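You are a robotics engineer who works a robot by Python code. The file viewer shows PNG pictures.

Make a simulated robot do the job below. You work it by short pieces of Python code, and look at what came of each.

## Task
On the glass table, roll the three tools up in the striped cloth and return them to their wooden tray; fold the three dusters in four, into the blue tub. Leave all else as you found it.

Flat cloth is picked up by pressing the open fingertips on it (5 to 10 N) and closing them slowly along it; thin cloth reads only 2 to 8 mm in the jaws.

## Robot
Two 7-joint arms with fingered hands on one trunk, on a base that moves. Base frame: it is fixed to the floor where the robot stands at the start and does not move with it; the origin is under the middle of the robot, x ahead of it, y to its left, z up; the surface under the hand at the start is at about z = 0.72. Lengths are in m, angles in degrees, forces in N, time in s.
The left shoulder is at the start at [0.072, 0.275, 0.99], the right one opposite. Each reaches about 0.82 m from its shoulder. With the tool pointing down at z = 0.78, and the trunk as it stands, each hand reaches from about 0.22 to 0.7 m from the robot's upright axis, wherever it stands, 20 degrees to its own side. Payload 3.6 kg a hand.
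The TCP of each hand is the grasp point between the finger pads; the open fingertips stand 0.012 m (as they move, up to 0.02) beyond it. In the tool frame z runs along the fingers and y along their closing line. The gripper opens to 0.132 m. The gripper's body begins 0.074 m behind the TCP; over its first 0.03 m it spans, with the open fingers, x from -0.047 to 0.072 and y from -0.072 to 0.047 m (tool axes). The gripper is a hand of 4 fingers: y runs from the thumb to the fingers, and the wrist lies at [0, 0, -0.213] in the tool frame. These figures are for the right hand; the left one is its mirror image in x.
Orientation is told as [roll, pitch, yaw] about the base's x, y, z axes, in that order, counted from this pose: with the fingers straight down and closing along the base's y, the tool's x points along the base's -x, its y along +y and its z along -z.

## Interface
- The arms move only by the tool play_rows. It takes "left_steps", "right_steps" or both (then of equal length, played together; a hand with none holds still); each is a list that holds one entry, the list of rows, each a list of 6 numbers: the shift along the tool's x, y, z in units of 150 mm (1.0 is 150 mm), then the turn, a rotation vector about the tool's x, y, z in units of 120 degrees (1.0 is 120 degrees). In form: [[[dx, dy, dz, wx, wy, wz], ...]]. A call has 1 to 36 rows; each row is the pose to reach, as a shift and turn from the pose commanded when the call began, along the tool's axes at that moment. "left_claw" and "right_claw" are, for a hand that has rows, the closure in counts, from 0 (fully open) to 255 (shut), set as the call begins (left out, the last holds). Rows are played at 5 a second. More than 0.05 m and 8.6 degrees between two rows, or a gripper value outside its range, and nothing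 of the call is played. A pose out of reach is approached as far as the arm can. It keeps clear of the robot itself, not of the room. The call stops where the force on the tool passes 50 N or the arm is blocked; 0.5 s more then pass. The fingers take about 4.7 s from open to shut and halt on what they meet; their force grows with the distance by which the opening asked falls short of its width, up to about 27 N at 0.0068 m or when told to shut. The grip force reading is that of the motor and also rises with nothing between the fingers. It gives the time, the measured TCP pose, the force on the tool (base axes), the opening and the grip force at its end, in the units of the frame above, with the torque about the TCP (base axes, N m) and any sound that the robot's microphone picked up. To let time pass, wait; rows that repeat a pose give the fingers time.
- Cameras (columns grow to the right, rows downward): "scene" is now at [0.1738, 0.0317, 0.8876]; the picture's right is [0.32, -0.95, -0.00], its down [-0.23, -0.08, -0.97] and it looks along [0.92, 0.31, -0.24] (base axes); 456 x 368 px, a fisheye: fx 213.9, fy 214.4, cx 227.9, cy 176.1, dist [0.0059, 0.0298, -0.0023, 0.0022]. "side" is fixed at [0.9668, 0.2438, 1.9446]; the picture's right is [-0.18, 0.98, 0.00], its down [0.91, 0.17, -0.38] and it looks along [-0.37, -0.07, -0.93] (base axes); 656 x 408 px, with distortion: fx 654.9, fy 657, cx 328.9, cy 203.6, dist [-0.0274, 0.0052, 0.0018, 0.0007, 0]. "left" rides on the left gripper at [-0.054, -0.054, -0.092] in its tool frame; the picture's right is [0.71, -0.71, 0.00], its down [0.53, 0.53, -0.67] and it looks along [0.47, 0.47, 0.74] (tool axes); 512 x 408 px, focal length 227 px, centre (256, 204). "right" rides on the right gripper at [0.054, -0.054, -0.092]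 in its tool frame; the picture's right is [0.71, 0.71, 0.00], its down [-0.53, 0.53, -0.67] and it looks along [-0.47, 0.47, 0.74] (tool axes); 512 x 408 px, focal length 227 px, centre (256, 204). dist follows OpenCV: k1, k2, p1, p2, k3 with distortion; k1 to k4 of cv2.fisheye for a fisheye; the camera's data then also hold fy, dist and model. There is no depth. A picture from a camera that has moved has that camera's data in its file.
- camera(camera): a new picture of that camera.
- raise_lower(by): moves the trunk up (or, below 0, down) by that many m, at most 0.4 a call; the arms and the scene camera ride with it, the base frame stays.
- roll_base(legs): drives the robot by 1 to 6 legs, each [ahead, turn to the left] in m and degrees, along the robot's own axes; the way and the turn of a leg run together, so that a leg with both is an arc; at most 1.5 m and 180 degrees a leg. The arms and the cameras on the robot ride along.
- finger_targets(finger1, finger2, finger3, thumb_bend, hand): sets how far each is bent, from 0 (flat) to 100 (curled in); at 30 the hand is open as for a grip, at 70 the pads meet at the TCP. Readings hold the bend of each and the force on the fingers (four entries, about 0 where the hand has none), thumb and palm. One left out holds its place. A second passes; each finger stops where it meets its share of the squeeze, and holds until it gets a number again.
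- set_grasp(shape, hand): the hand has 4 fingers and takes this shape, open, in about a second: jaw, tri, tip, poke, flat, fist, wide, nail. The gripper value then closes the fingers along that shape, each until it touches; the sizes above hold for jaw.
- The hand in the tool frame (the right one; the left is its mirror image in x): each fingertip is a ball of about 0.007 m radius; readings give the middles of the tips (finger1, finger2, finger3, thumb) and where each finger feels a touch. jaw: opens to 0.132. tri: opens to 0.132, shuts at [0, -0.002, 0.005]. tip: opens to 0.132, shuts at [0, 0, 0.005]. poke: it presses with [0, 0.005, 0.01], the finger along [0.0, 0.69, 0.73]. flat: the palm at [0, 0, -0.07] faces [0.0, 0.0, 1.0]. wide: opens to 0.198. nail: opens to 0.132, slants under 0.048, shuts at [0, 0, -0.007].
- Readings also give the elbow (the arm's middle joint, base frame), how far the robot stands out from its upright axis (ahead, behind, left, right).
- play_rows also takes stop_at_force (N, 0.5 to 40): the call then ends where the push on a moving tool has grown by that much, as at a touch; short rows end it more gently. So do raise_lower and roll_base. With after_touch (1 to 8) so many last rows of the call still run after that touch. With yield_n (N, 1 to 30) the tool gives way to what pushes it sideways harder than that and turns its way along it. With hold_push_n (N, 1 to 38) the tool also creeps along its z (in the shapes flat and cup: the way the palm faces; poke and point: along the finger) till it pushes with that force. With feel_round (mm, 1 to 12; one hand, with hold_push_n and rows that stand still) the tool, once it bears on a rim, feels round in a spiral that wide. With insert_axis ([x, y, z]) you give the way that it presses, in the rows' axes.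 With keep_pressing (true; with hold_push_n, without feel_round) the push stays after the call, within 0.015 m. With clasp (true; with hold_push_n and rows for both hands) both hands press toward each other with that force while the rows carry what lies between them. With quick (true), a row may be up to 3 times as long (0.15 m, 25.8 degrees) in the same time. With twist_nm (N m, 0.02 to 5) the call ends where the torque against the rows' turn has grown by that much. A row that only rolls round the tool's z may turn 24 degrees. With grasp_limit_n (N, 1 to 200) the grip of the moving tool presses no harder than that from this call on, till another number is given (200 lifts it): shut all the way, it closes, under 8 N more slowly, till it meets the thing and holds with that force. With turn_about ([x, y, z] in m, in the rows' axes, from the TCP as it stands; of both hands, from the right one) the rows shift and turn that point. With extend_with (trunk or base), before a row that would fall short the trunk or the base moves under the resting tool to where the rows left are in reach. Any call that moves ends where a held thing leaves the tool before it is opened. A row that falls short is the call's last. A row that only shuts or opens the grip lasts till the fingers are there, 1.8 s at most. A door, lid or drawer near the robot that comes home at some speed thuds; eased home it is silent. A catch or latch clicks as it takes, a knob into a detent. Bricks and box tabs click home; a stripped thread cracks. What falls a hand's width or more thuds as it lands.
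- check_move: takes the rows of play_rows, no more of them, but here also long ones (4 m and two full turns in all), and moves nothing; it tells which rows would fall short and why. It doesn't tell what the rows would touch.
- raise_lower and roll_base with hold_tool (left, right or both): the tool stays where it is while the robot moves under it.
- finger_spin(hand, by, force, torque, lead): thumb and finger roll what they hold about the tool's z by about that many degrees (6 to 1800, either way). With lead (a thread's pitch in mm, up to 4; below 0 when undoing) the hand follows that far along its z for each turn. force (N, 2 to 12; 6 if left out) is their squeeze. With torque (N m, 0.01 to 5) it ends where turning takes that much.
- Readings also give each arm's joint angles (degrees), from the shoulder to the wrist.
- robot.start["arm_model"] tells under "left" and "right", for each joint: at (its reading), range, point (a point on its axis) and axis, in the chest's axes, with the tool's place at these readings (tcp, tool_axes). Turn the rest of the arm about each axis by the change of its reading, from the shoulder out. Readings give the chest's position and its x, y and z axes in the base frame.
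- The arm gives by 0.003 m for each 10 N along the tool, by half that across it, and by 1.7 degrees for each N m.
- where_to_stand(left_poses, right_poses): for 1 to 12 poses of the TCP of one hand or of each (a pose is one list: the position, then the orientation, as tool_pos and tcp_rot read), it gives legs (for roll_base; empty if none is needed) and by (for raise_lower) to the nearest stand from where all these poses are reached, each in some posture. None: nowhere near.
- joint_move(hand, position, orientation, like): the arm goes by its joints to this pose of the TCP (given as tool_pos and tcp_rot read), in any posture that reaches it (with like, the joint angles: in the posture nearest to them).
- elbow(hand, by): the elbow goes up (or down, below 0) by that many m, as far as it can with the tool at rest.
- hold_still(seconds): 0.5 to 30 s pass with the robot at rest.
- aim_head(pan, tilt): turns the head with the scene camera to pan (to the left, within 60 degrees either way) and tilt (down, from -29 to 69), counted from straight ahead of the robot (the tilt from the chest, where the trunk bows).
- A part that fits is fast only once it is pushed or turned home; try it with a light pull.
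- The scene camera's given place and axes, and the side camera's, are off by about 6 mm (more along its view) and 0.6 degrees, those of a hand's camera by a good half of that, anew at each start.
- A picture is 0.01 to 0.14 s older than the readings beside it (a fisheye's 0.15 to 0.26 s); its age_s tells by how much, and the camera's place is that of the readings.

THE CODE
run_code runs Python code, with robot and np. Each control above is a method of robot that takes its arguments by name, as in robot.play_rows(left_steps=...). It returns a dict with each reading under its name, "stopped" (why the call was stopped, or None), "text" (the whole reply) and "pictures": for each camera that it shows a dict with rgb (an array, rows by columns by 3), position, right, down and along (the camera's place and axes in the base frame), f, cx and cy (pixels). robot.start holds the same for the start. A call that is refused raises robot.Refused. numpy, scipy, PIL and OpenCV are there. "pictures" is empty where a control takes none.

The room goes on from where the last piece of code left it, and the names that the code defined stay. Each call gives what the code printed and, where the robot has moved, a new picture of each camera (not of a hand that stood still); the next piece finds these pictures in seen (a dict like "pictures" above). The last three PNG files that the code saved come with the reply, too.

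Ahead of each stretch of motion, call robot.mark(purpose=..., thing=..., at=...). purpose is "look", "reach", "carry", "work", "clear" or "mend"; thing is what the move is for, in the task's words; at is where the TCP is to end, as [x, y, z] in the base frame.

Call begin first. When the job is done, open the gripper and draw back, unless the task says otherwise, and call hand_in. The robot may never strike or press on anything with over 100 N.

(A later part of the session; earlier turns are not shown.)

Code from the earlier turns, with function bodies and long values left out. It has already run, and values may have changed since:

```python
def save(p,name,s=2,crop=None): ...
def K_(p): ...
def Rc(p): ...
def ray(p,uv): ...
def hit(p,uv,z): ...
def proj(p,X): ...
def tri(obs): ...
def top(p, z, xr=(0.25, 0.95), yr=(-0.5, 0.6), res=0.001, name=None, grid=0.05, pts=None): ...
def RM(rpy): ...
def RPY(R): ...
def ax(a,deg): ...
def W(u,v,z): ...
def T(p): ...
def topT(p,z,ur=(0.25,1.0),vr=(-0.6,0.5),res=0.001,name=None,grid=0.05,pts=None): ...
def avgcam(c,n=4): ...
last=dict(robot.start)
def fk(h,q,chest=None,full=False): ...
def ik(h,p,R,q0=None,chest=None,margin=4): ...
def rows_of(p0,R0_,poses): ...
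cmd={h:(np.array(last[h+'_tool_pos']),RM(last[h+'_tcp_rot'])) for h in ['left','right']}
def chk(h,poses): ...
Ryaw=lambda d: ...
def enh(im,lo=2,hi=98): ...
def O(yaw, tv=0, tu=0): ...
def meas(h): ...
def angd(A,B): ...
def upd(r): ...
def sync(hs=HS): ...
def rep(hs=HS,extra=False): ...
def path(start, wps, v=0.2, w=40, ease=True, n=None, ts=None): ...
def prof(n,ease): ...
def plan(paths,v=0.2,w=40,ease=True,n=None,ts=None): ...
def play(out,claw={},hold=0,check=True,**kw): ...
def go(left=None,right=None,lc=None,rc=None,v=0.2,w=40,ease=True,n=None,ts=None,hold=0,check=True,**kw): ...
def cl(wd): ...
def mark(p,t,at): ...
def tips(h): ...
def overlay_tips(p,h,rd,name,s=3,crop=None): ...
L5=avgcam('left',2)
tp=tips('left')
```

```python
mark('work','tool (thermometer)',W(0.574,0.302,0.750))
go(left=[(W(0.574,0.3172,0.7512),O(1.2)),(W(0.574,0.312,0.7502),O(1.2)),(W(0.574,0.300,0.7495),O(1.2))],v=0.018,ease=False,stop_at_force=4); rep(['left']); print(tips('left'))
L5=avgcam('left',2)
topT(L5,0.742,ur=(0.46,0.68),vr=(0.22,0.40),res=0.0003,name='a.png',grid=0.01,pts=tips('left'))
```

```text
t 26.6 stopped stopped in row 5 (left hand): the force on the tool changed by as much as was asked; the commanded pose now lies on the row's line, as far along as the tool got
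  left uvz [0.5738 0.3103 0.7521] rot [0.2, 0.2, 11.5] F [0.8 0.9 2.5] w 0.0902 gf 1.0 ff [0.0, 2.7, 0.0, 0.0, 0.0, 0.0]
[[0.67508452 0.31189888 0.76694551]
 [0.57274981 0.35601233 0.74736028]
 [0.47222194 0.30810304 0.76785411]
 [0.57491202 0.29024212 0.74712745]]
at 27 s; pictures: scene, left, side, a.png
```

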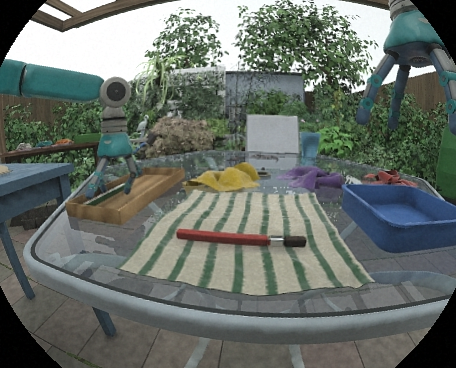

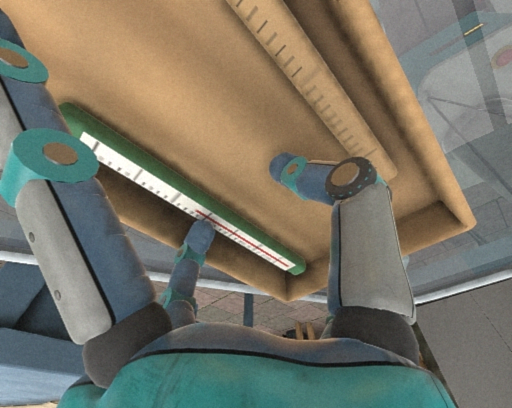

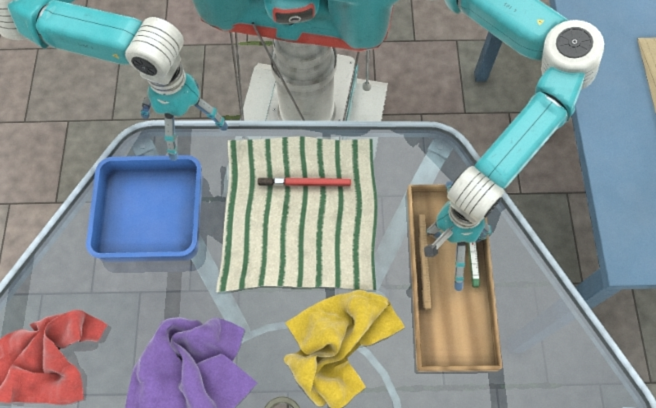

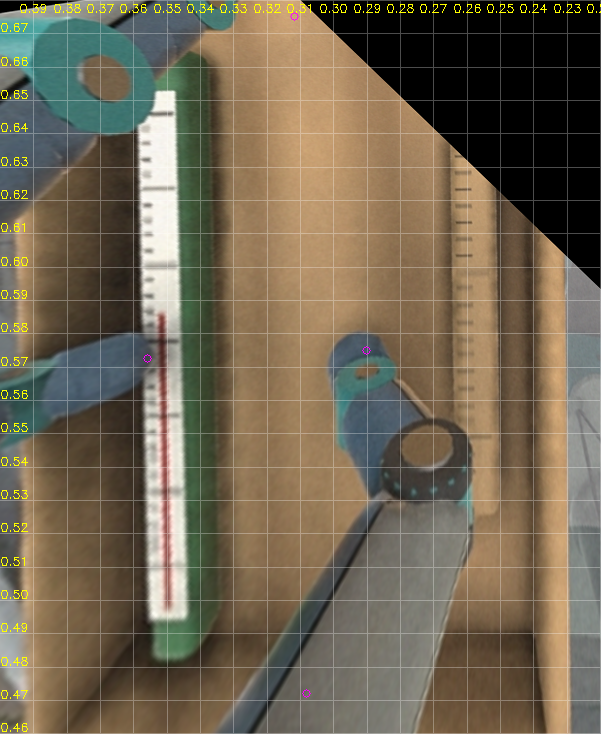

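```python
go(left=[(W(0.574,0.302,0.7520),O(1.2))],v=0.015,ease=False,stop_at_force=4); rep(['left'])
mark('reach','tool (thermometer)',W(0.574,0.312,0.741))
go(left=[(W(0.574,0.304,0.756),O(1.2)),(W(0.574,0.312,0.755),O(1.2)),(W(0.574,0.313,0.748),O(1.2)),(W(0.574,0.311,0.7415),O(1.2))],v=0.025,ease=False,stop_at_force=2.5); rep(['left']); print(tips('left'))
L5=avgcam('left',2)
topT(L5,0.742,ur=(0.46,0.68),vr=(0.22,0.40),res=0.0003,name='a.png',grid=0.01,pts=tips('left'))
```

```text
t 27.7 stopped None
  left uvz [0.5741 0.3033 0.7512] rot [0.4, 0.2, 11.7] F [0.1 1.3 3.4] w 0.0902 gf 1.8 ff [0.0, 4.0, 0.1, 0.0, 0.1, 0.0]
t 29.3 stopped None
  left uvz [0.5737 0.3111 0.7395] rot [0.1, 0.2, 11.6] F [0.4 0.  0.5] w 0.0902 gf 0.1 ff [0.1, 0.0, 0.1, 0.0, 0.0, 0.1]
[[0.67491233 0.31284475 0.75434611]
 [0.57288961 0.35725342 0.73437998]
 [0.47205667 0.30869521 0.75525453]
 [0.57477864 0.29097803 0.73456251]]
at 29 s; pictures: scene, left, side, a.png
```

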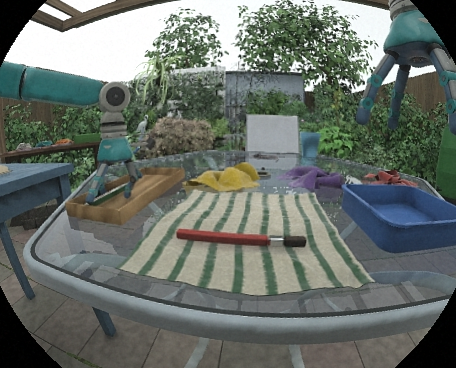

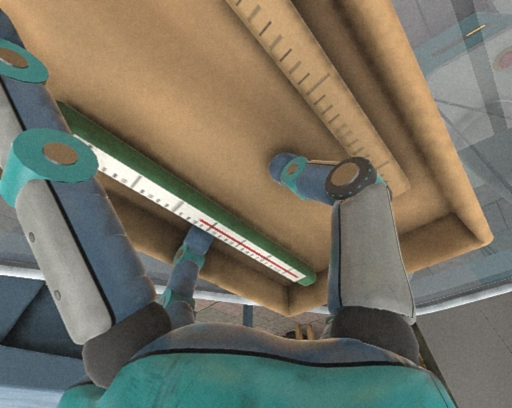

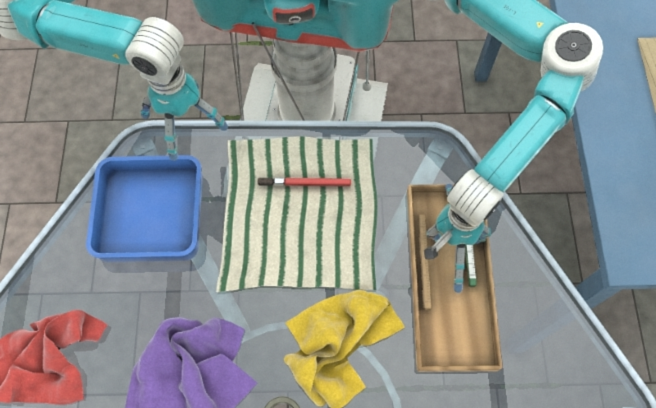

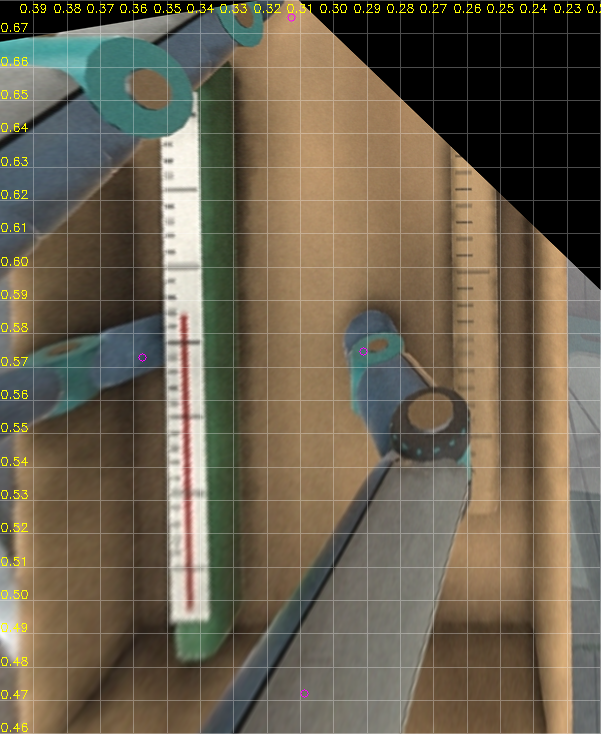

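```python
go(left=[(W(0.574,0.311,0.7435),O(1.2))],n=1)
r=upd(robot.finger_targets(finger2=70,thumb_bend=69,hand='left')); rep(['left'],True)
r=upd(robot.hold_still(seconds=1.2)); rep(['left'],True); print(tips('left'))
L5=avgcam('left',2)
topT(L5,0.742,ur=(0.46,0.68),vr=(0.22,0.40),res=0.0003,name='a.png',grid=0.01,pts=tips('left'))
```

```text
t 31.1 stopped None
  left uvz [0.5744 0.3108 0.7417] rot [0.1, 0.2, 11.6] F [0.3 0.6 1.3] w 0.0888 gf 0.4 ff [0.1, 1.1, 0.1, 0.0, 0.0, 0.0]
    tips [[-0.1012, -0.0003, -0.0152], [0.0002, 0.0409, 0.0082], [0.1017, -0.0002, -0.0154], [0.0005, -0.0089, 0.0049]] bend [0.0, 49.0, 0.0, 68.0] q [81.9, 78.3, -79.7, 92.4, 96.9, -77.8, 132.9]
t 32.3 stopped None
  left uvz [0.5745 0.3111 0.7434] rot [0.3, 0.1, 11.7] F [-0.3  0.8  4.2] w 0.0888 gf 1.6 ff [0.0, 4.1, 0.0, 0.0, 0.0, 0.1]
    tips [[-0.1012, -0.0003, -0.0152], [-0.0004, 0.0401, 0.0103], [0.1017, -0.0002, -0.0154], [0.0005, -0.0089, 0.0049]] bend [0.0, 49.0, 0.0, 68.0] q [82.2, 78.3, -79.8, 92.5, 96.7, -78.1, 133.1]
[[0.67570714 0.31302011 0.75842157]
 [0.57396953 0.35125476 0.73330942]
 [0.47285778 0.30851579 0.75897622]
 [0.57419105 0.30221956 0.73845435]]
at 32 s; pictures: scene, left, side, a.png
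```

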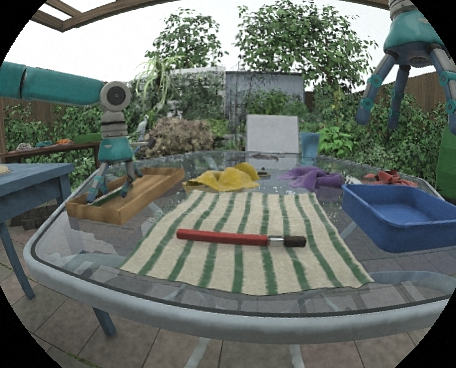

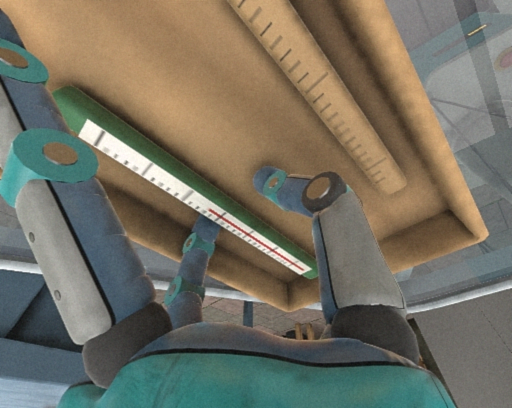

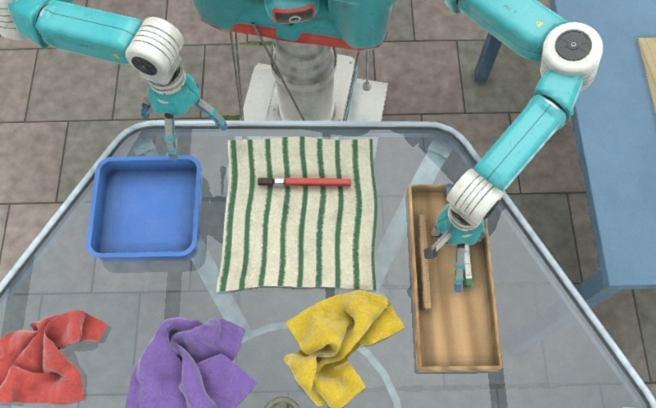

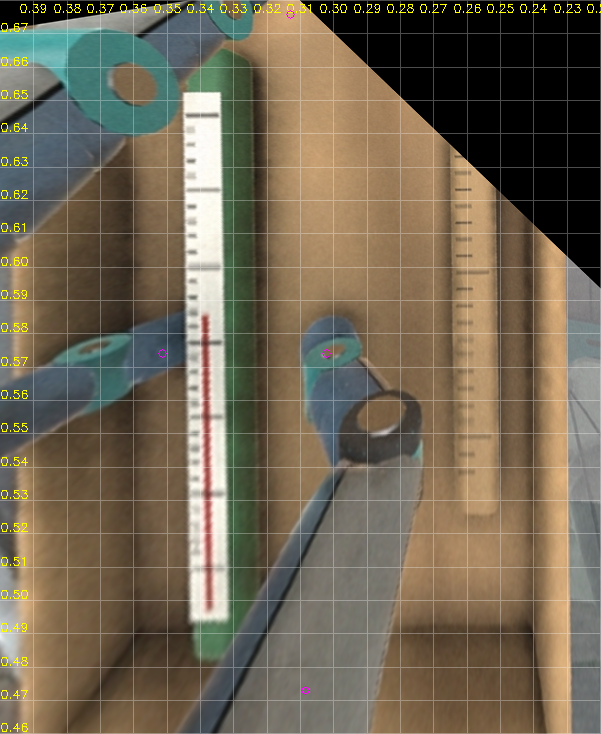

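```python
mark('reach','tool (thermometer)',W(0.574,0.311,0.744))
go(left=[(W(0.574,0.311,0.7465),O(1.2))],n=1); rep(['left'],True)
r=upd(robot.finger_targets(finger2=60,hand='left')); rep(['left'],True); print(tips('left'))
```

```text
t 32.9 stopped None
  left uvz [0.5737 0.3111 0.7441] rot [0.1, 0.2, 11.6] F [0.3 0.1 0. ] w 0.0888 gf 0.1 ff [0.0, 0.0, 0.0, 0.0, 0.0, 0.0]
    tips [[-0.1012, -0.0003, -0.0152], [0.0, 0.0392, 0.0094], [0.1017, -0.0002, -0.0154], [0.0005, -0.0089, 0.0049]] bend [0.0, 49.0, 0.0, 68.0] q [82.1, 78.5, -79.6, 92.6, 97.0, -78.1, 132.8]
t 34.1 stopped None
  left uvz [0.5737 0.3113 0.7441] rot [0.0, 0.2, 11.6] F [ 0.3  0.1 -0.1] w 0.0888 gf 0.0 ff [0.0, 0.1, 0.0, 0.0, 0.0, 0.0]
    tips [[-0.1012, -0.0003, -0.0152], [0.0003, 0.0269, 0.0082], [0.1017, -0.0002, -0.0154], [0.0005, -0.0089, 0.0049]] bend [0.0, 57.0, 0.0, 68.0] q [82.1, 78.6, -79.6, 92.6, 97.1, -78.0, 132.8]
[[0.67496593 0.31316635 0.75894665]
 [0.57283751 0.33823303 0.7359011 ]
 [0.47211027 0.30901715 0.75985491]
 [0.57339881 0.30243693 0.73920178]]
at 34 s; pictures: scene, side
```

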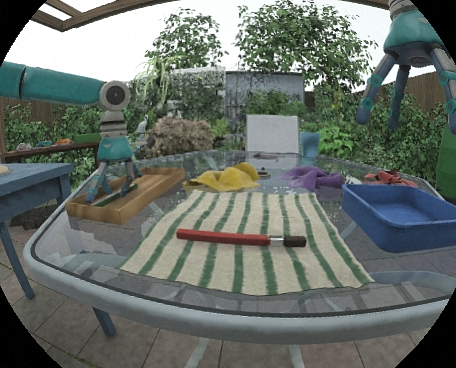

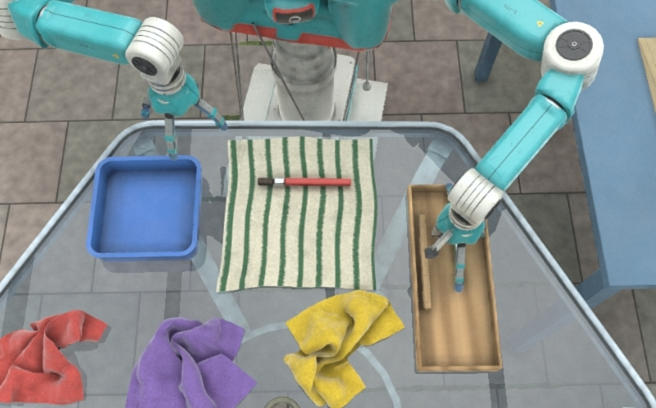

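```python
r=upd(robot.finger_targets(finger2=70,thumb_bend=70,hand='left')); rep(['left'],True); print(tips('left'))
L5=avgcam('left',2)
overlay_tips(L5,'left',last,'a.png',3,(0,0,420,330))
topT(L5,0.742,ur=(0.46,0.68),vr=(0.22,0.40),res=0.0003,name='b.png',grid=0.01,pts=tips('left'))
```

```text
t 36.1 stopped None
  left uvz [0.5737 0.3112 0.7442] rot [0.0, 0.2, 11.6] F [0.3 0.1 0.2] w 0.0888 gf 0.1 ff [0.1, 0.6, 0.0, 0.0, 0.4, 0.1]
    tips [[-0.1012, -0.0003, -0.0152], [0.0001, 0.0186, 0.0057], [0.1017, -0.0002, -0.0154], [-0.0001, -0.0075, 0.0049]] bend [0.0, 62.0, 0.0, 69.0] q [82.1, 78.6, -79.6, 92.6, 97.1, -78.0, 132.8]
[[0.67494788 0.31306799 0.75904665]
 [0.57320196 0.32984086 0.73850038]
 [0.47209221 0.30891879 0.75995491]
 [0.5739513  0.30375083 0.73929968]]
at 36 s; pictures: scene, side, a.png, b.png
```

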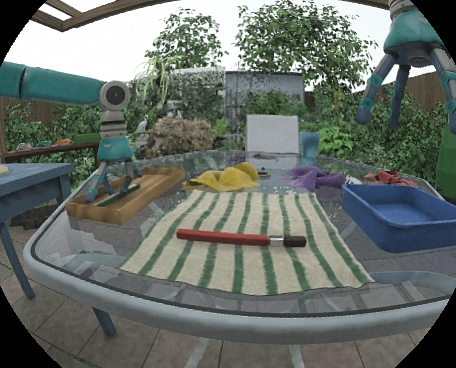

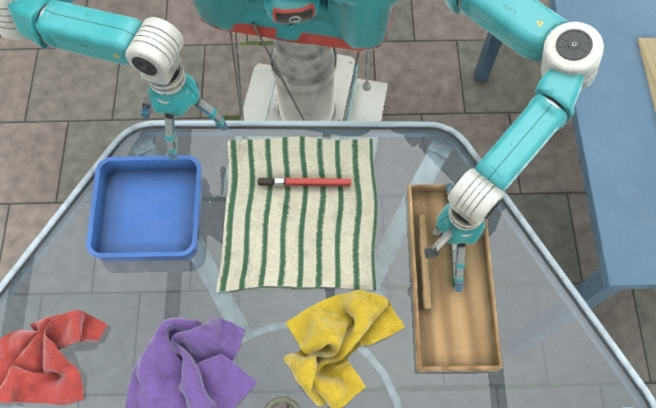

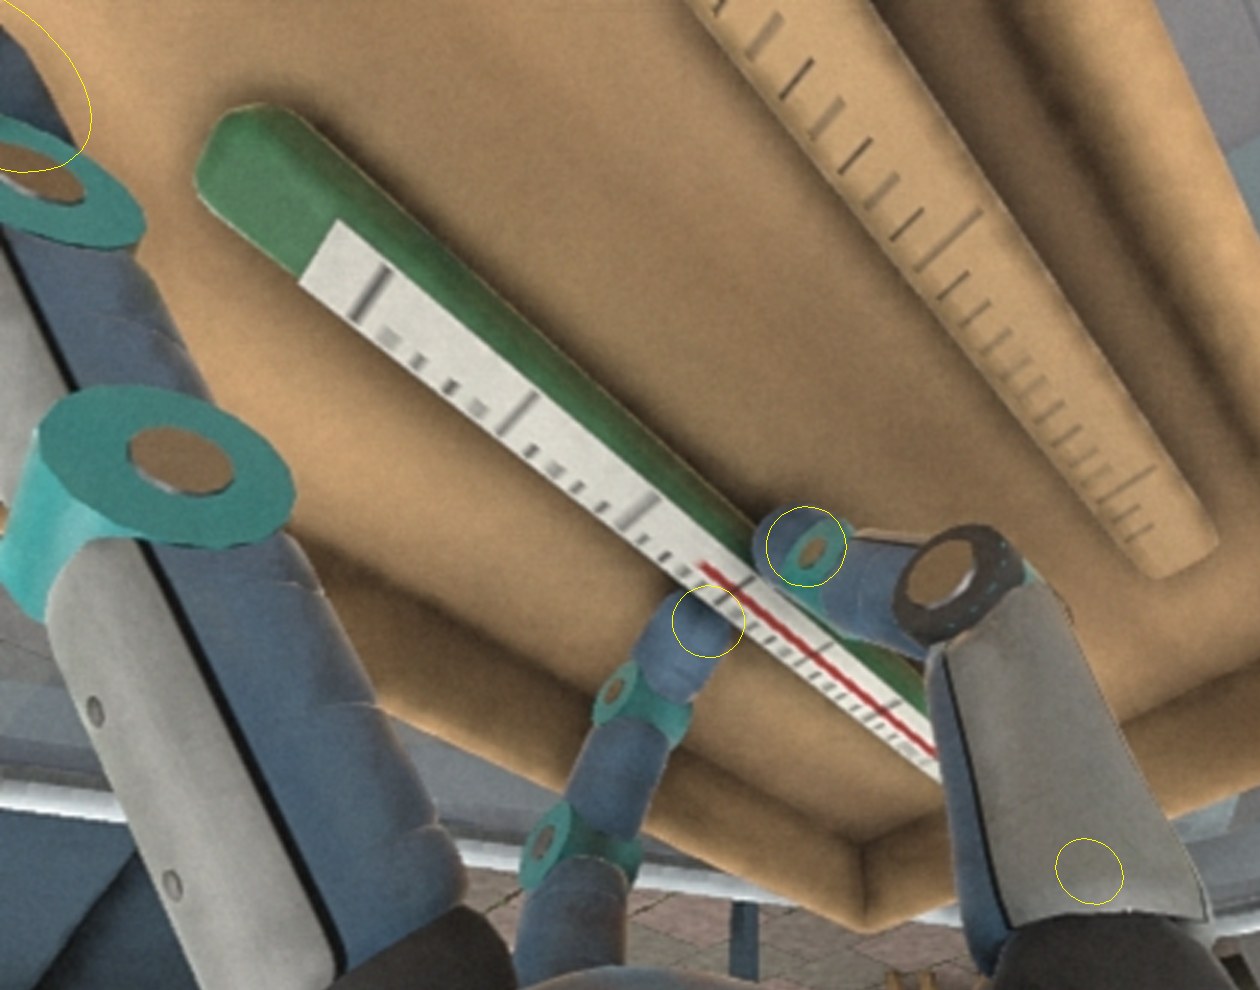

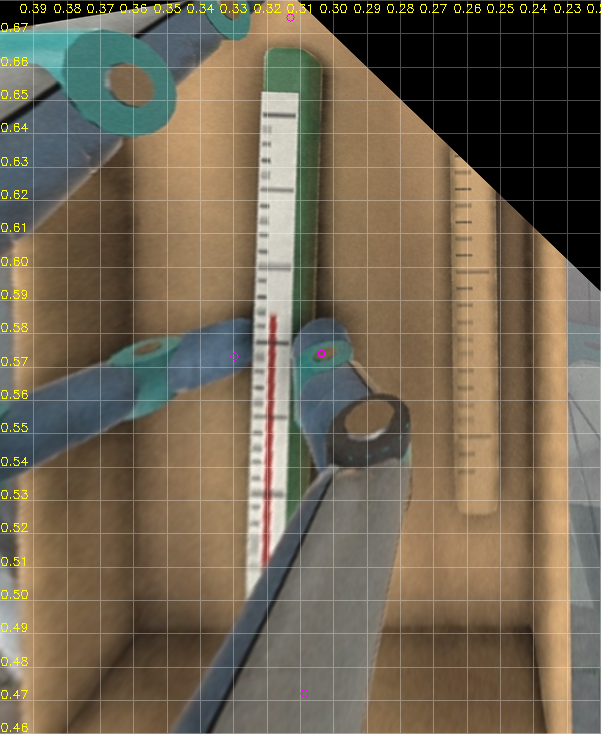

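```python
r=upd(robot.hold_still(seconds=0.5)); rep(['left'],True)
assert min(last['left_finger forces'][1],last['left_finger forces'][4])>1.5
mark('carry','tool (thermometer)',W(0.428,0.014,0.742))
go(left=[(W(0.574,0.309,0.778),O(1.2)),(W(0.55,0.22,0.805),O(-25,-4)),(W(0.45,0.06,0.795),O(-78,-18)),(W(0.426,0.014,0.765),O(-87,-22))],v=0.16,w=35); rep(['left'],True); print(tips('left'))
L5=avgcam('left',2)
topT(L5,0.735,ur=(0.38,0.52),vr=(-0.11,0.14),res=0.0002,name='a.png',grid=0.01)
topT(L5,tips('left')[3][2]+0.006,ur=(0.38,0.52),vr=(-0.11,0.14),res=0.0002,name='b.png',grid=0.01,pts=tips('left'))
```

```text
t 36.6 stopped None
  left uvz [0.5738 0.311  0.7446] rot [0.0, 0.2, 11.6] F [ 0.3 -0.3  1.1] w 0.0888 gf 1.0 ff [0.0, 1.5, 0.0, 0.0, 1.9, 0.0]
    tips [[-0.1012, -0.0003, -0.0152], [-0.0001, 0.0181, 0.0068], [0.1017, -0.0002, -0.0154], [0.0001, -0.0062, 0.0058]] bend [0.0, 62.0, 0.0, 70.0] q [82.1, 78.6, -79.6, 92.6, 97.1, -78.1, 132.8]
Traceback (most recent call last):
  File "code26", line 3, in <module>
    assert min(last['left_finger forces'][1],last['left_finger forces'][4])>1.5
           ^^^^^^^^^^^^^^^^^^^^^^^^^^^^^^^^^^^^^^^^^^^^^^^^^^^^^^^^^^^^^^^^^^^^
AssertionError
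at 37 s; pictures: scene, side
```

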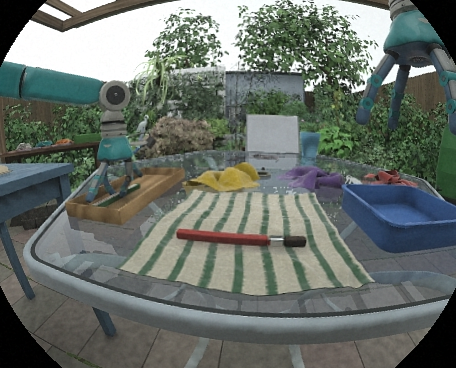

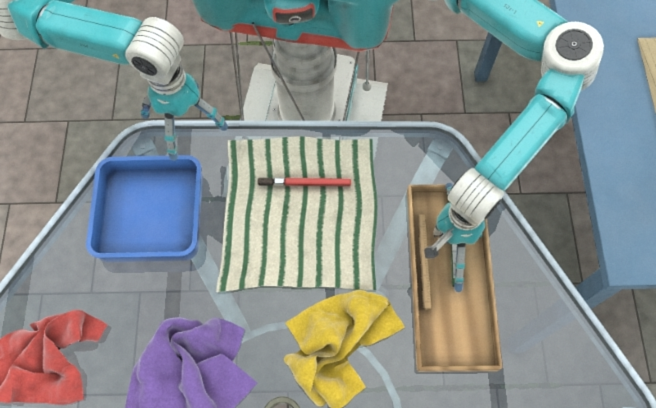

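```python
mark('carry','tool (thermometer)',W(0.428,0.014,0.742))
go(left=[(W(0.574,0.311,0.756),O(1.2)),(W(0.574,0.309,0.778),O(1.2)),(W(0.55,0.22,0.805),O(-25,-4)),(W(0.45,0.06,0.795),O(-78,-18)),(W(0.426,0.014,0.765),O(-87,-22))],ts=[0.6,0.4,0.8,1.5,0.6]); rep(['left'],True); print(tips('left'))
L5=avgcam('left',2)
topT(L5,0.735,ur=(0.38,0.52),vr=(-0.11,0.14),res=0.0002,name='a.png',grid=0.01)
topT(L5,tips('left')[3][2]+0.006,ur=(0.38,0.52),vr=(-0.11,0.14),res=0.0002,name='b.png',grid=0.01,pts=tips('left'))
```

```text
t 40.9 stopped None
  left uvz [0.4258 0.0138 0.7634] rot [22.0, -1.0, -76.8] F [ 0.3  0.2 -0.1] w 0.0888 gf 1.5 ff [0.0, 1.3, 0.0, 0.0, 1.5, 0.0]
    tips [[-0.1012, -0.0003, -0.0152], [0.0006, 0.0187, 0.0074], [0.1017, -0.0002, -0.0154], [0.0001, -0.0062, 0.0058]] bend [0.0, 62.0, 0.0, 70.0] q [98.5, 41.1, -83.7, 124.3, 70.4, -87.9, 119.0]
[[ 0.42474561 -0.08734708  0.77914487]
 [ 0.44583672  0.01534883  0.76353349]
 [ 0.41485309  0.11528458  0.77582664]
 [ 0.42220986  0.0135557   0.7556992 ]]
at 41 s; pictures: scene, left, side, a.png, b.png
```

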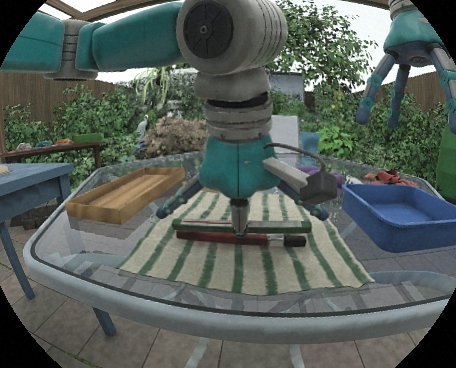

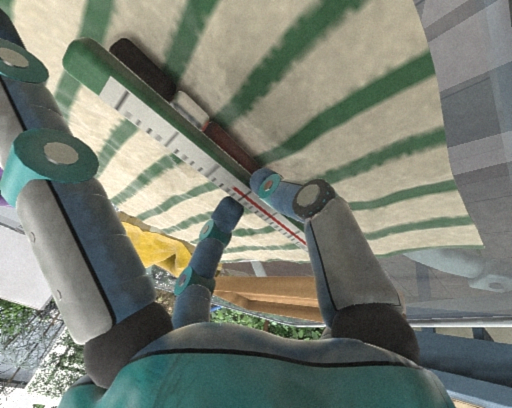

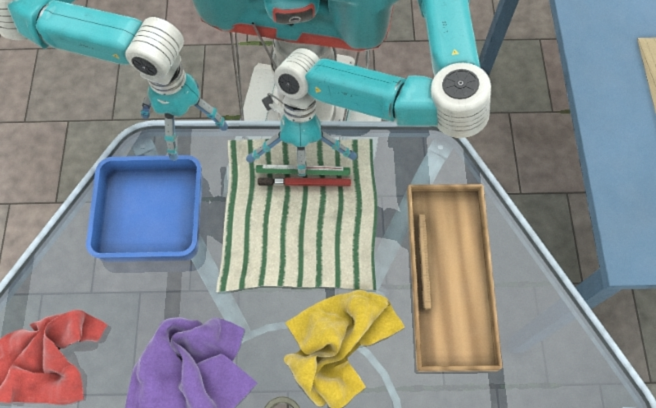

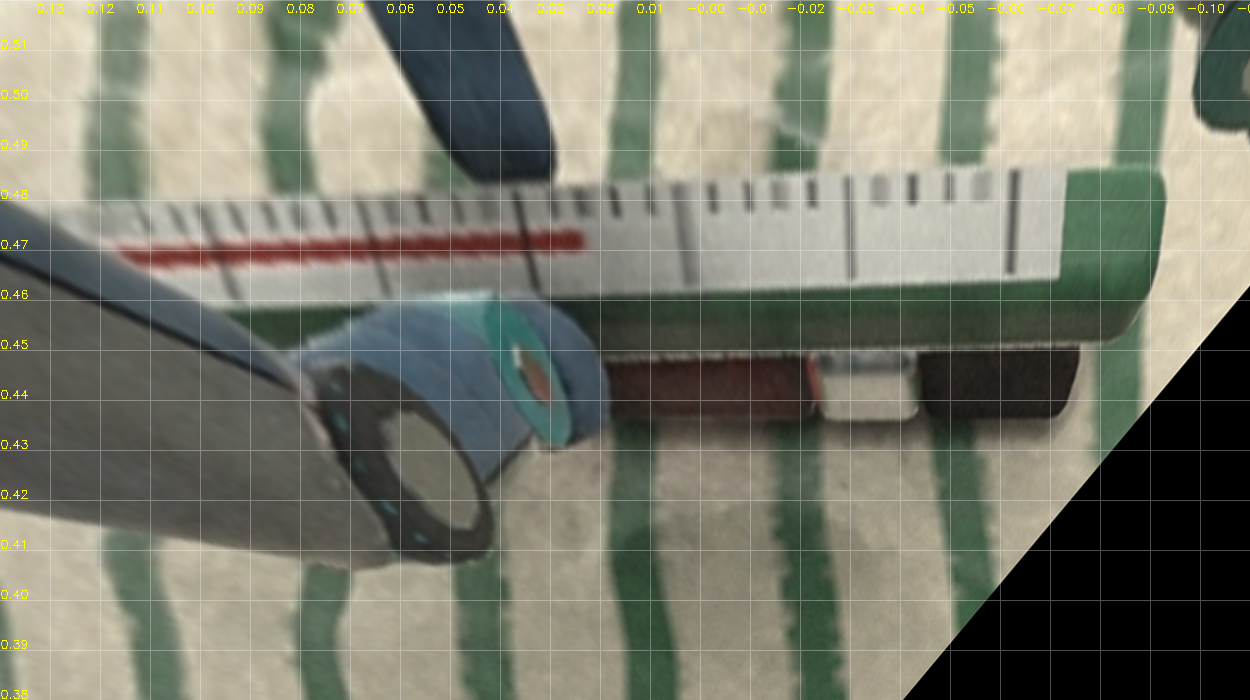

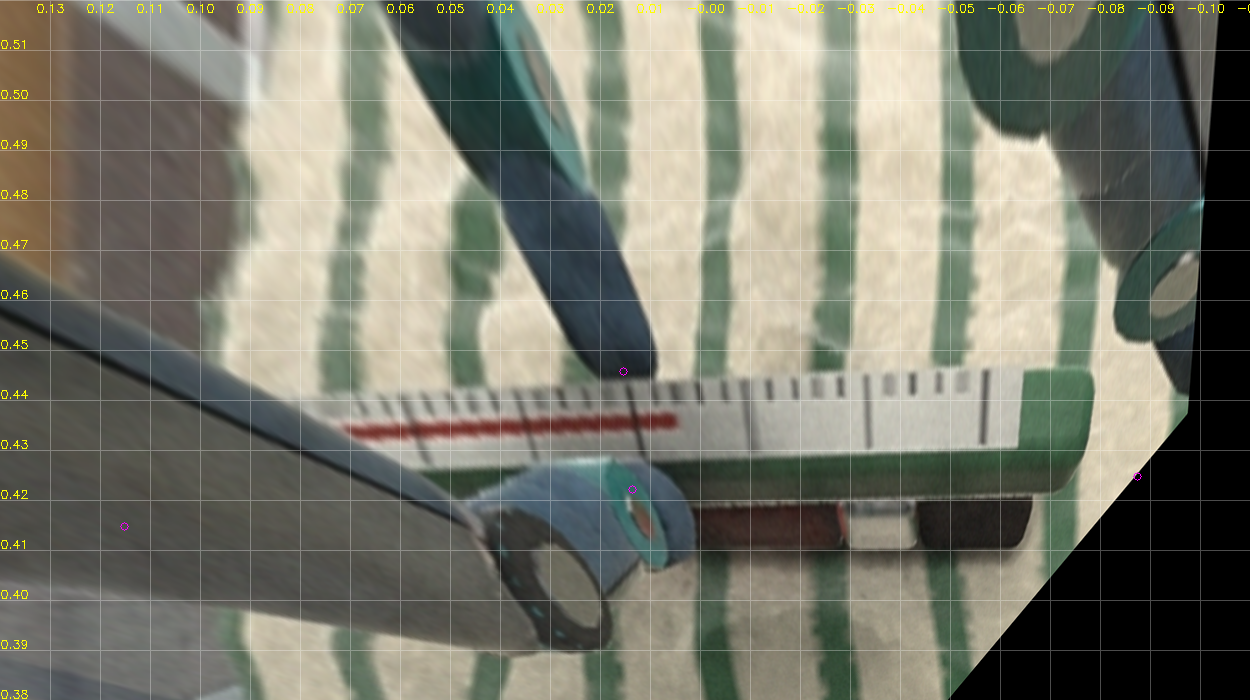

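```python
go(left=[(W(0.4243,0.0155,0.753),O(-89,-22))],v=0.05)
go(left=[(W(0.4243,0.0155,0.741),O(-89,-22))],v=0.015,ease=False,stop_at_force=1.2); rep(['left']); print(tips('left'))
L5=avgcam('left',2); save(L5,'a.png',3,(0,0,420,330))
```

```text
t 43.7 stopped stopped in row 5 (left hand): the force on the tool changed by as much as was asked; the commanded pose now lies on the row's line, as far along as the tool got
  left uvz [0.4244 0.015  0.7398] rot [21.9, -0.5, -78.7] F [-0.3  0.3  1. ] w 0.0888 gf 1.9 ff [0.0, 2.4, 0.0, 0.0, 1.5, 0.0]
[[ 0.42002711 -0.08611786  0.75467381]
 [ 0.44448527  0.01595388  0.73990364]
 [ 0.41685837  0.11675161  0.75312605]
 [ 0.42079721  0.01501362  0.73210545]]
at 44 s; pictures: scene, left, side, a.png
```

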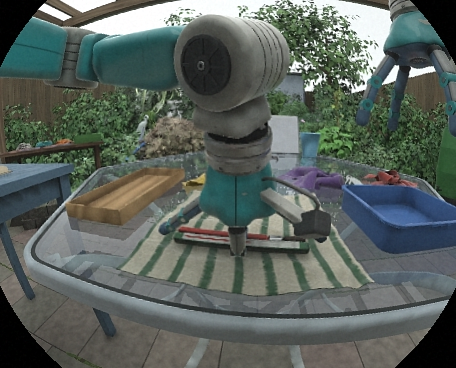

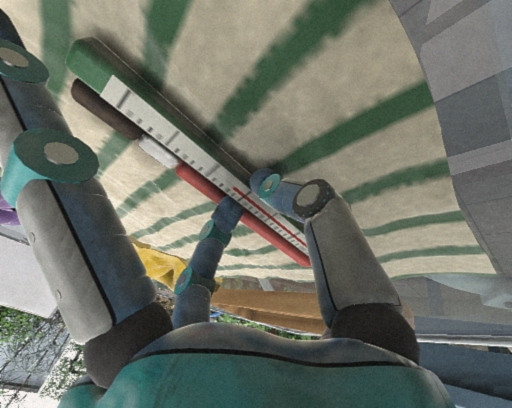

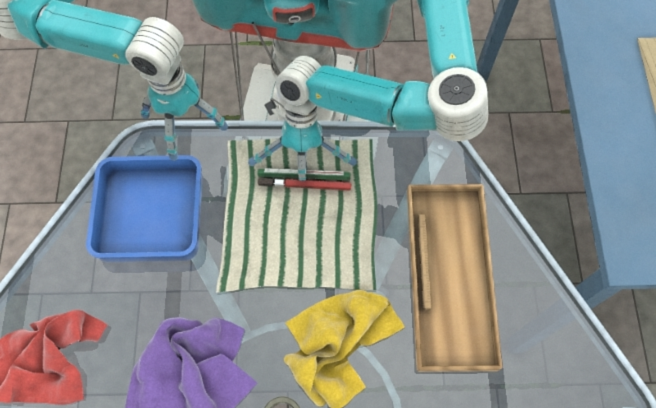

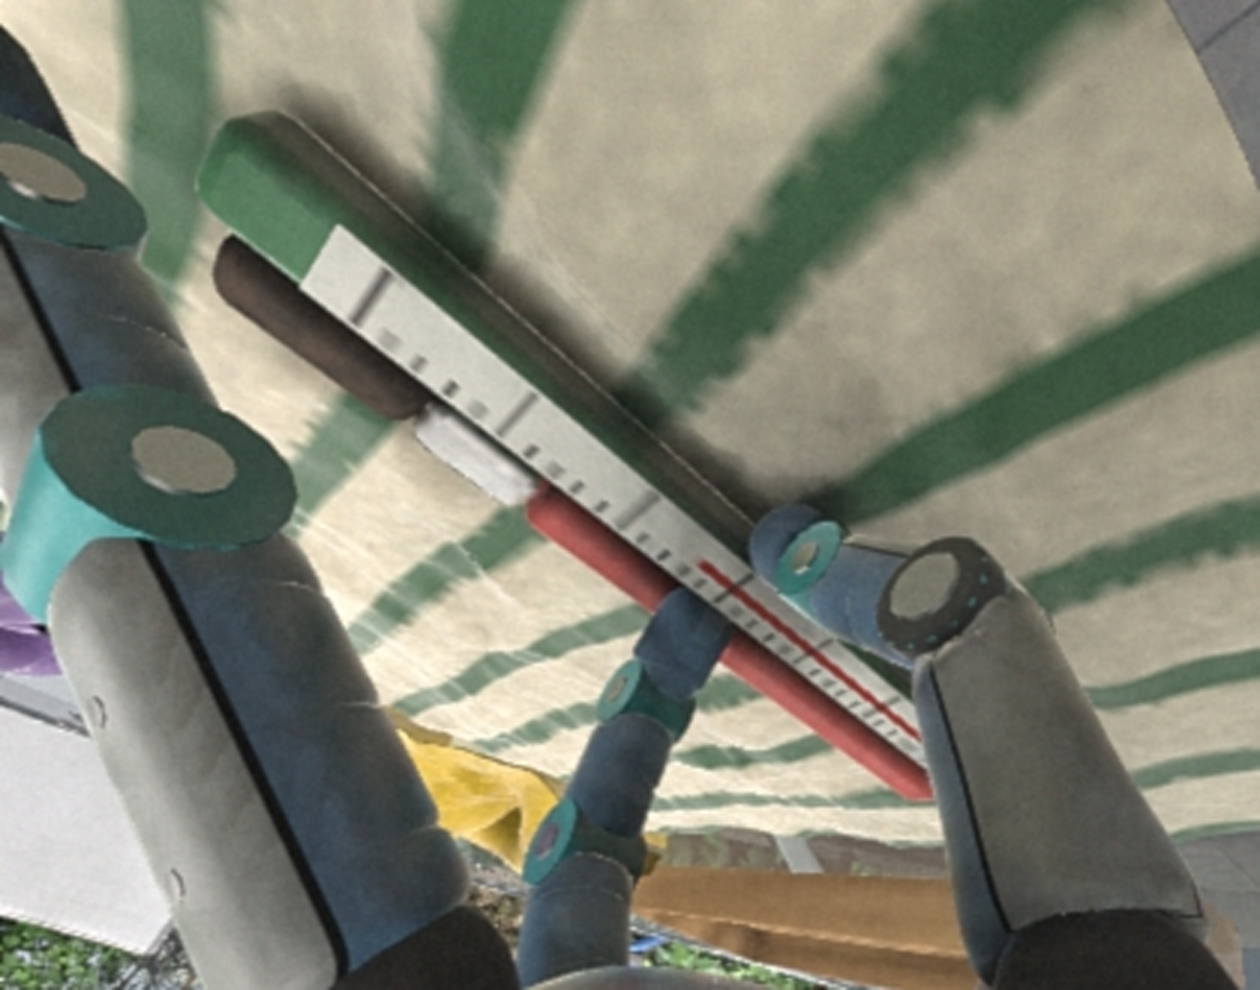

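```python
mark('clear','tool (thermometer)',W(0.42,0.015,0.775))
upd(robot.finger_targets(finger2=60,thumb_bend=66,hand='left')); rep(['left'],True)
mark('reach','tool (ruler)',W(0.62,0.272,0.754))
go(left=[(W(0.420,0.016,0.755),O(-89,-22)),(W(0.425,0.03,0.785),O(-85,-20)),(W(0.50,0.13,0.81),O(-50,-10)),(W(0.605,0.255,0.80),O(-4)),(W(0.62,0.270,0.775),O(1))],v=0.18,w=38); rep(['left'],True); print(tips('left'))
L5=avgcam('left',2)
topT(L5,0.741,ur=(0.48,0.76),vr=(0.20,0.39),res=0.0003,name='a.png',grid=0.01,pts=tips('left'))
S5=avgcam('side',3); topT(S5,0.735,ur=(0.32,0.56),vr=(-0.18,0.19),res=0.0004,name='b.png',grid=0.02)
```

```text
t 44.6 stopped None
  left uvz [0.4245 0.015  0.7395] rot [21.8, -0.5, -78.7] F [-0.1  0.1  0.2] w 0.0894 gf 0.3 ff [0.0, 0.1, 0.0, 0.0, 0.1, 0.1]
    tips [[-0.1012, -0.0003, -0.0152], [-0.0002, 0.0224, 0.0064], [0.1017, -0.0002, -0.0154], [-0.0005, -0.0127, 0.0066]] bend [0.0, 60.0, 0.0, 67.0] q [96.5, 40.1, -86.7, 123.9, 66.8, -85.9, 118.3]
t 47.9 stopped None
  left uvz [0.6197 0.2705 0.7753] rot [0.1, 0.2, 11.5] F [0.  0.6 0.1] w 0.0894 gf 0.2 ff [0.0, 0.2, 0.0, 0.0, 0.0, 0.0]
    tips [[-0.1012, -0.0003, -0.0152], [0.0002, 0.0235, 0.0045], [0.1017, -0.0002, -0.0154], [-0.0002, -0.0129, 0.0047]] bend [0.0, 60.0, 0.0, 66.0] q [87.0, 68.2, -77.9, 79.3, 97.6, -84.3, 130.9]
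[[0.72094676 0.27209189 0.79014611]
 [0.61903989 0.29397392 0.77084175]
 [0.51808417 0.2682964  0.79105453]
 [0.62013768 0.2575887  0.77057682]]
at 48 s; pictures: scene, left, side, a.png, b.png
```

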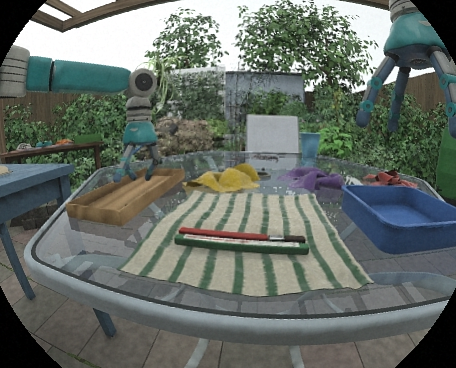

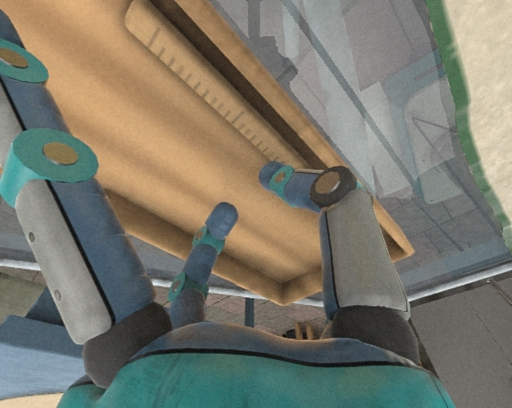

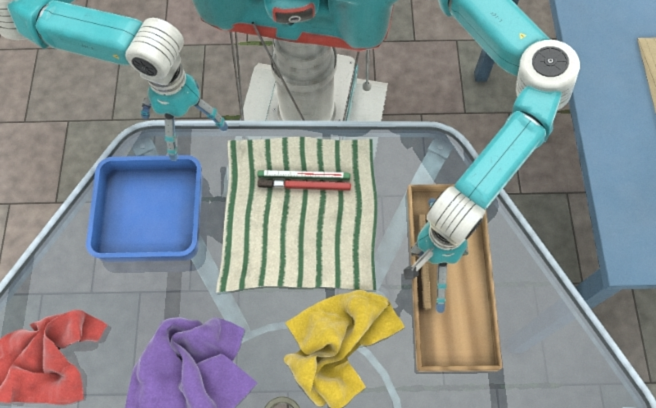

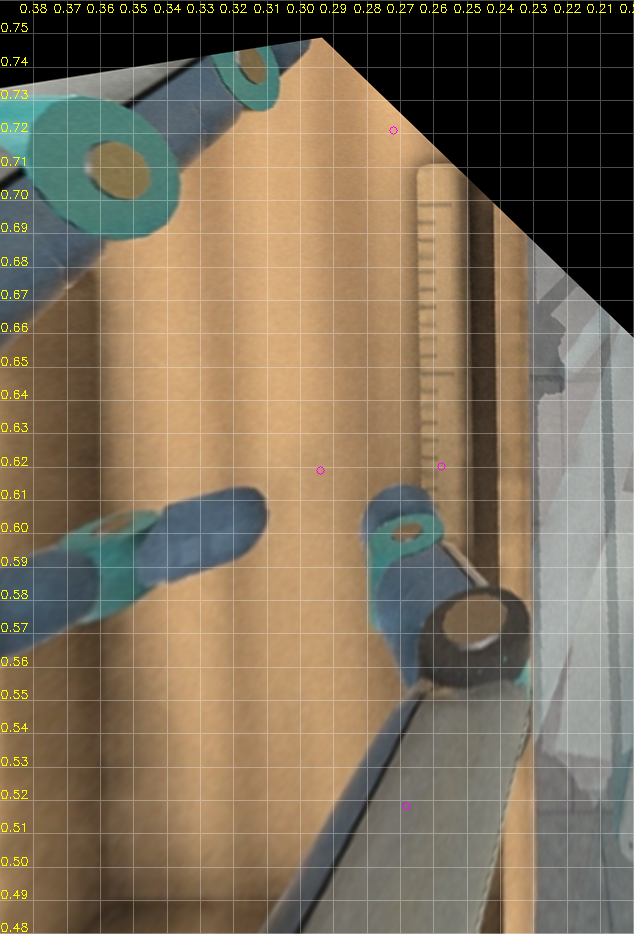

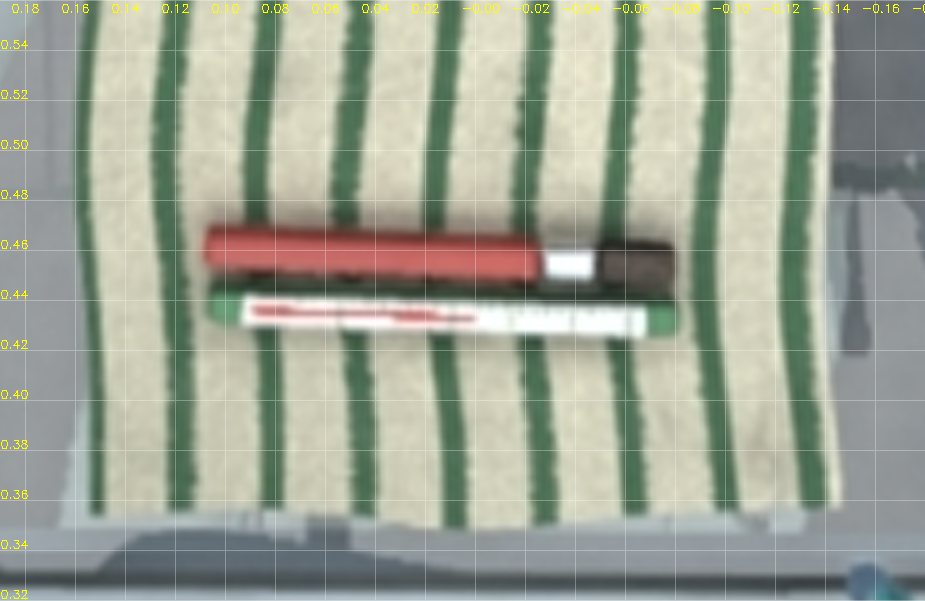

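```python
mark('work','tool (ruler)',W(0.618,0.303,0.752))
go(left=[(W(0.618,0.2675,0.758),O(0.3))],v=0.05)
go(left=[(W(0.618,0.2675,0.746),O(0.3))],v=0.012,ease=False,stop_at_force=1.2); rep(['left'])
z0=T(cmd['left'][0])[2]
go(left=[(W(0.618,0.303,z0-0.0007),O(0.3))],v=0.024,stop_at_force=5); rep(['left']); print(tips('left'))
L5=avgcam('left',2)
topT(L5,0.741,ur=(0.48,0.76),vr=(0.20,0.39),res=0.0003,name='a.png',grid=0.01,pts=tips('left'))
```

```text
t 50.2 stopped stopped in row 5 (left hand): the force on the tool changed by as much as was asked; the commanded pose now lies on the row's line, as far along as the tool got
  left uvz [0.6183 0.2679 0.7528] rot [0.1, 0.1, 10.9] F [-0.   0.4  2.2] w 0.0896 gf 1.9 ff [0.1, 0.1, 0.1, 0.1, 2.0, 0.0]
t 52.2 stopped None
  left uvz [0.6177 0.303  0.7517] rot [-0.1, -0.1, 10.6] F [0.2 0.3 0.2] w 0.0894 gf 0.1 ff [0.1, 0.0, 0.0, 0.0, 0.1, 0.0]
[[0.71891291 0.30304317 0.7670771 ]
 [0.61746518 0.32645478 0.74715865]
 [0.51601376 0.30243527 0.7669228 ]
 [0.61729736 0.28865367 0.7470241 ]]
at 52 s; pictures: scene, left, side, a.png
```

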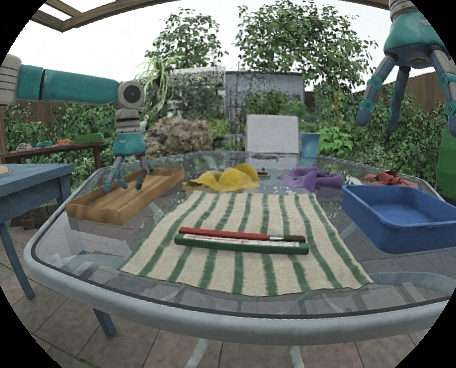

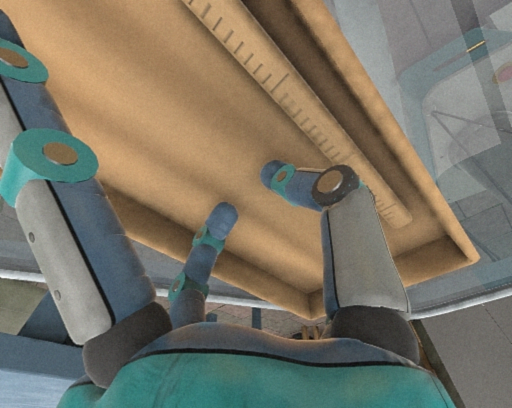

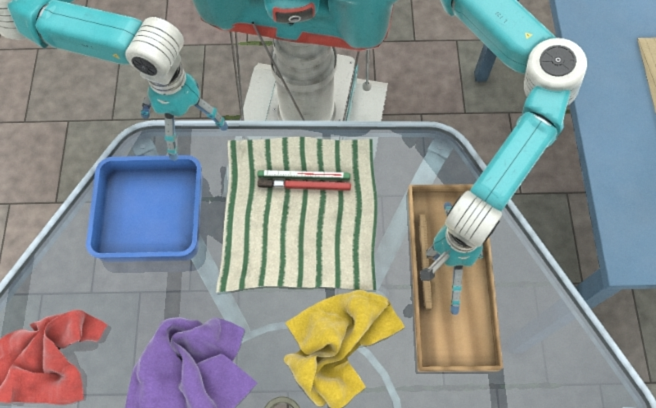

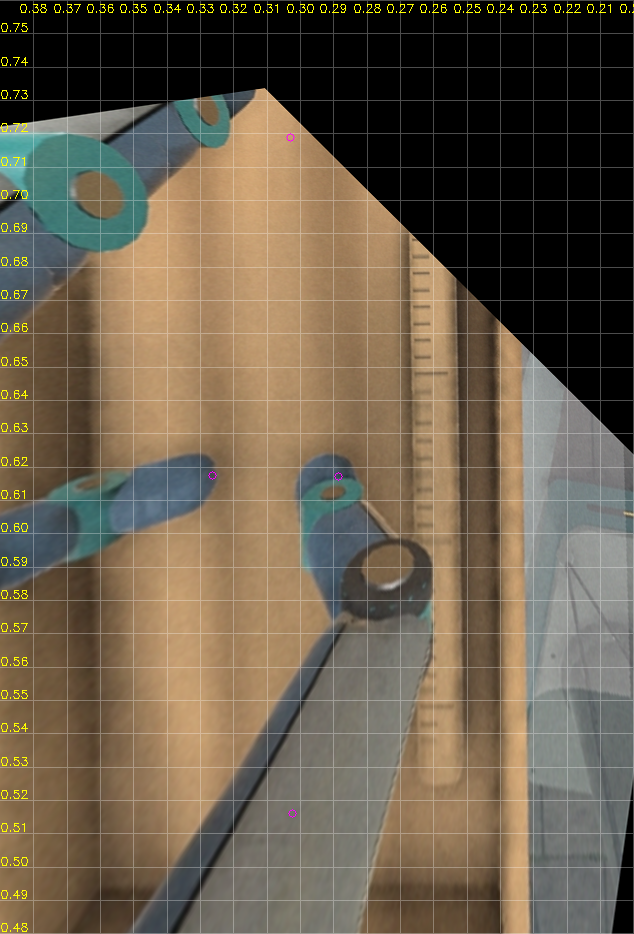

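```python
mark('mend','tool (ruler)',W(0.618,0.292,0.751))
go(left=[(W(0.618,0.298,0.763),O(0.3))],n=2)
upd(robot.finger_targets(thumb_bend=47,finger2=63,hand='left')); upd(robot.hold_still(seconds=1.3)); rep(['left'],True); print(tips('left'))
L5=avgcam('left',2); overlay_tips(L5,'left',last,'a.png',3,(100,0,500,330))
topT(L5,0.751,ur=(0.54,0.70),vr=(0.21,0.33),res=0.0002,name='b.png',grid=0.01,pts=tips('left'))
```

```text
t 55.4 stopped None
  left uvz [0.6182 0.2981 0.762 ] rot [-0.1, -0.1, 10.6] F [0.2 0.2 0.1] w 0.0975 gf 0.1 ff [0.0, 0.1, 0.0, 0.0, 0.0, 0.0]
    tips [[-0.1012, -0.0003, -0.0152], [-0.0001, 0.0187, 0.0051], [0.1017, -0.0002, -0.0154], [-0.0003, -0.0436, 0.0059]] bend [0.0, 63.0, 0.0, 48.0] q [83.8, 71.0, -76.7, 79.7, 96.9, -82.6, 127.0]
[[0.71934311 0.29818571 0.7773771 ]
 [0.61821317 0.31679736 0.75686755]
 [0.51644396 0.29757781 0.7772228 ]
 [0.61863185 0.25449714 0.75617664]]
at 55 s; pictures: scene, left, side, a.png, b.png
```

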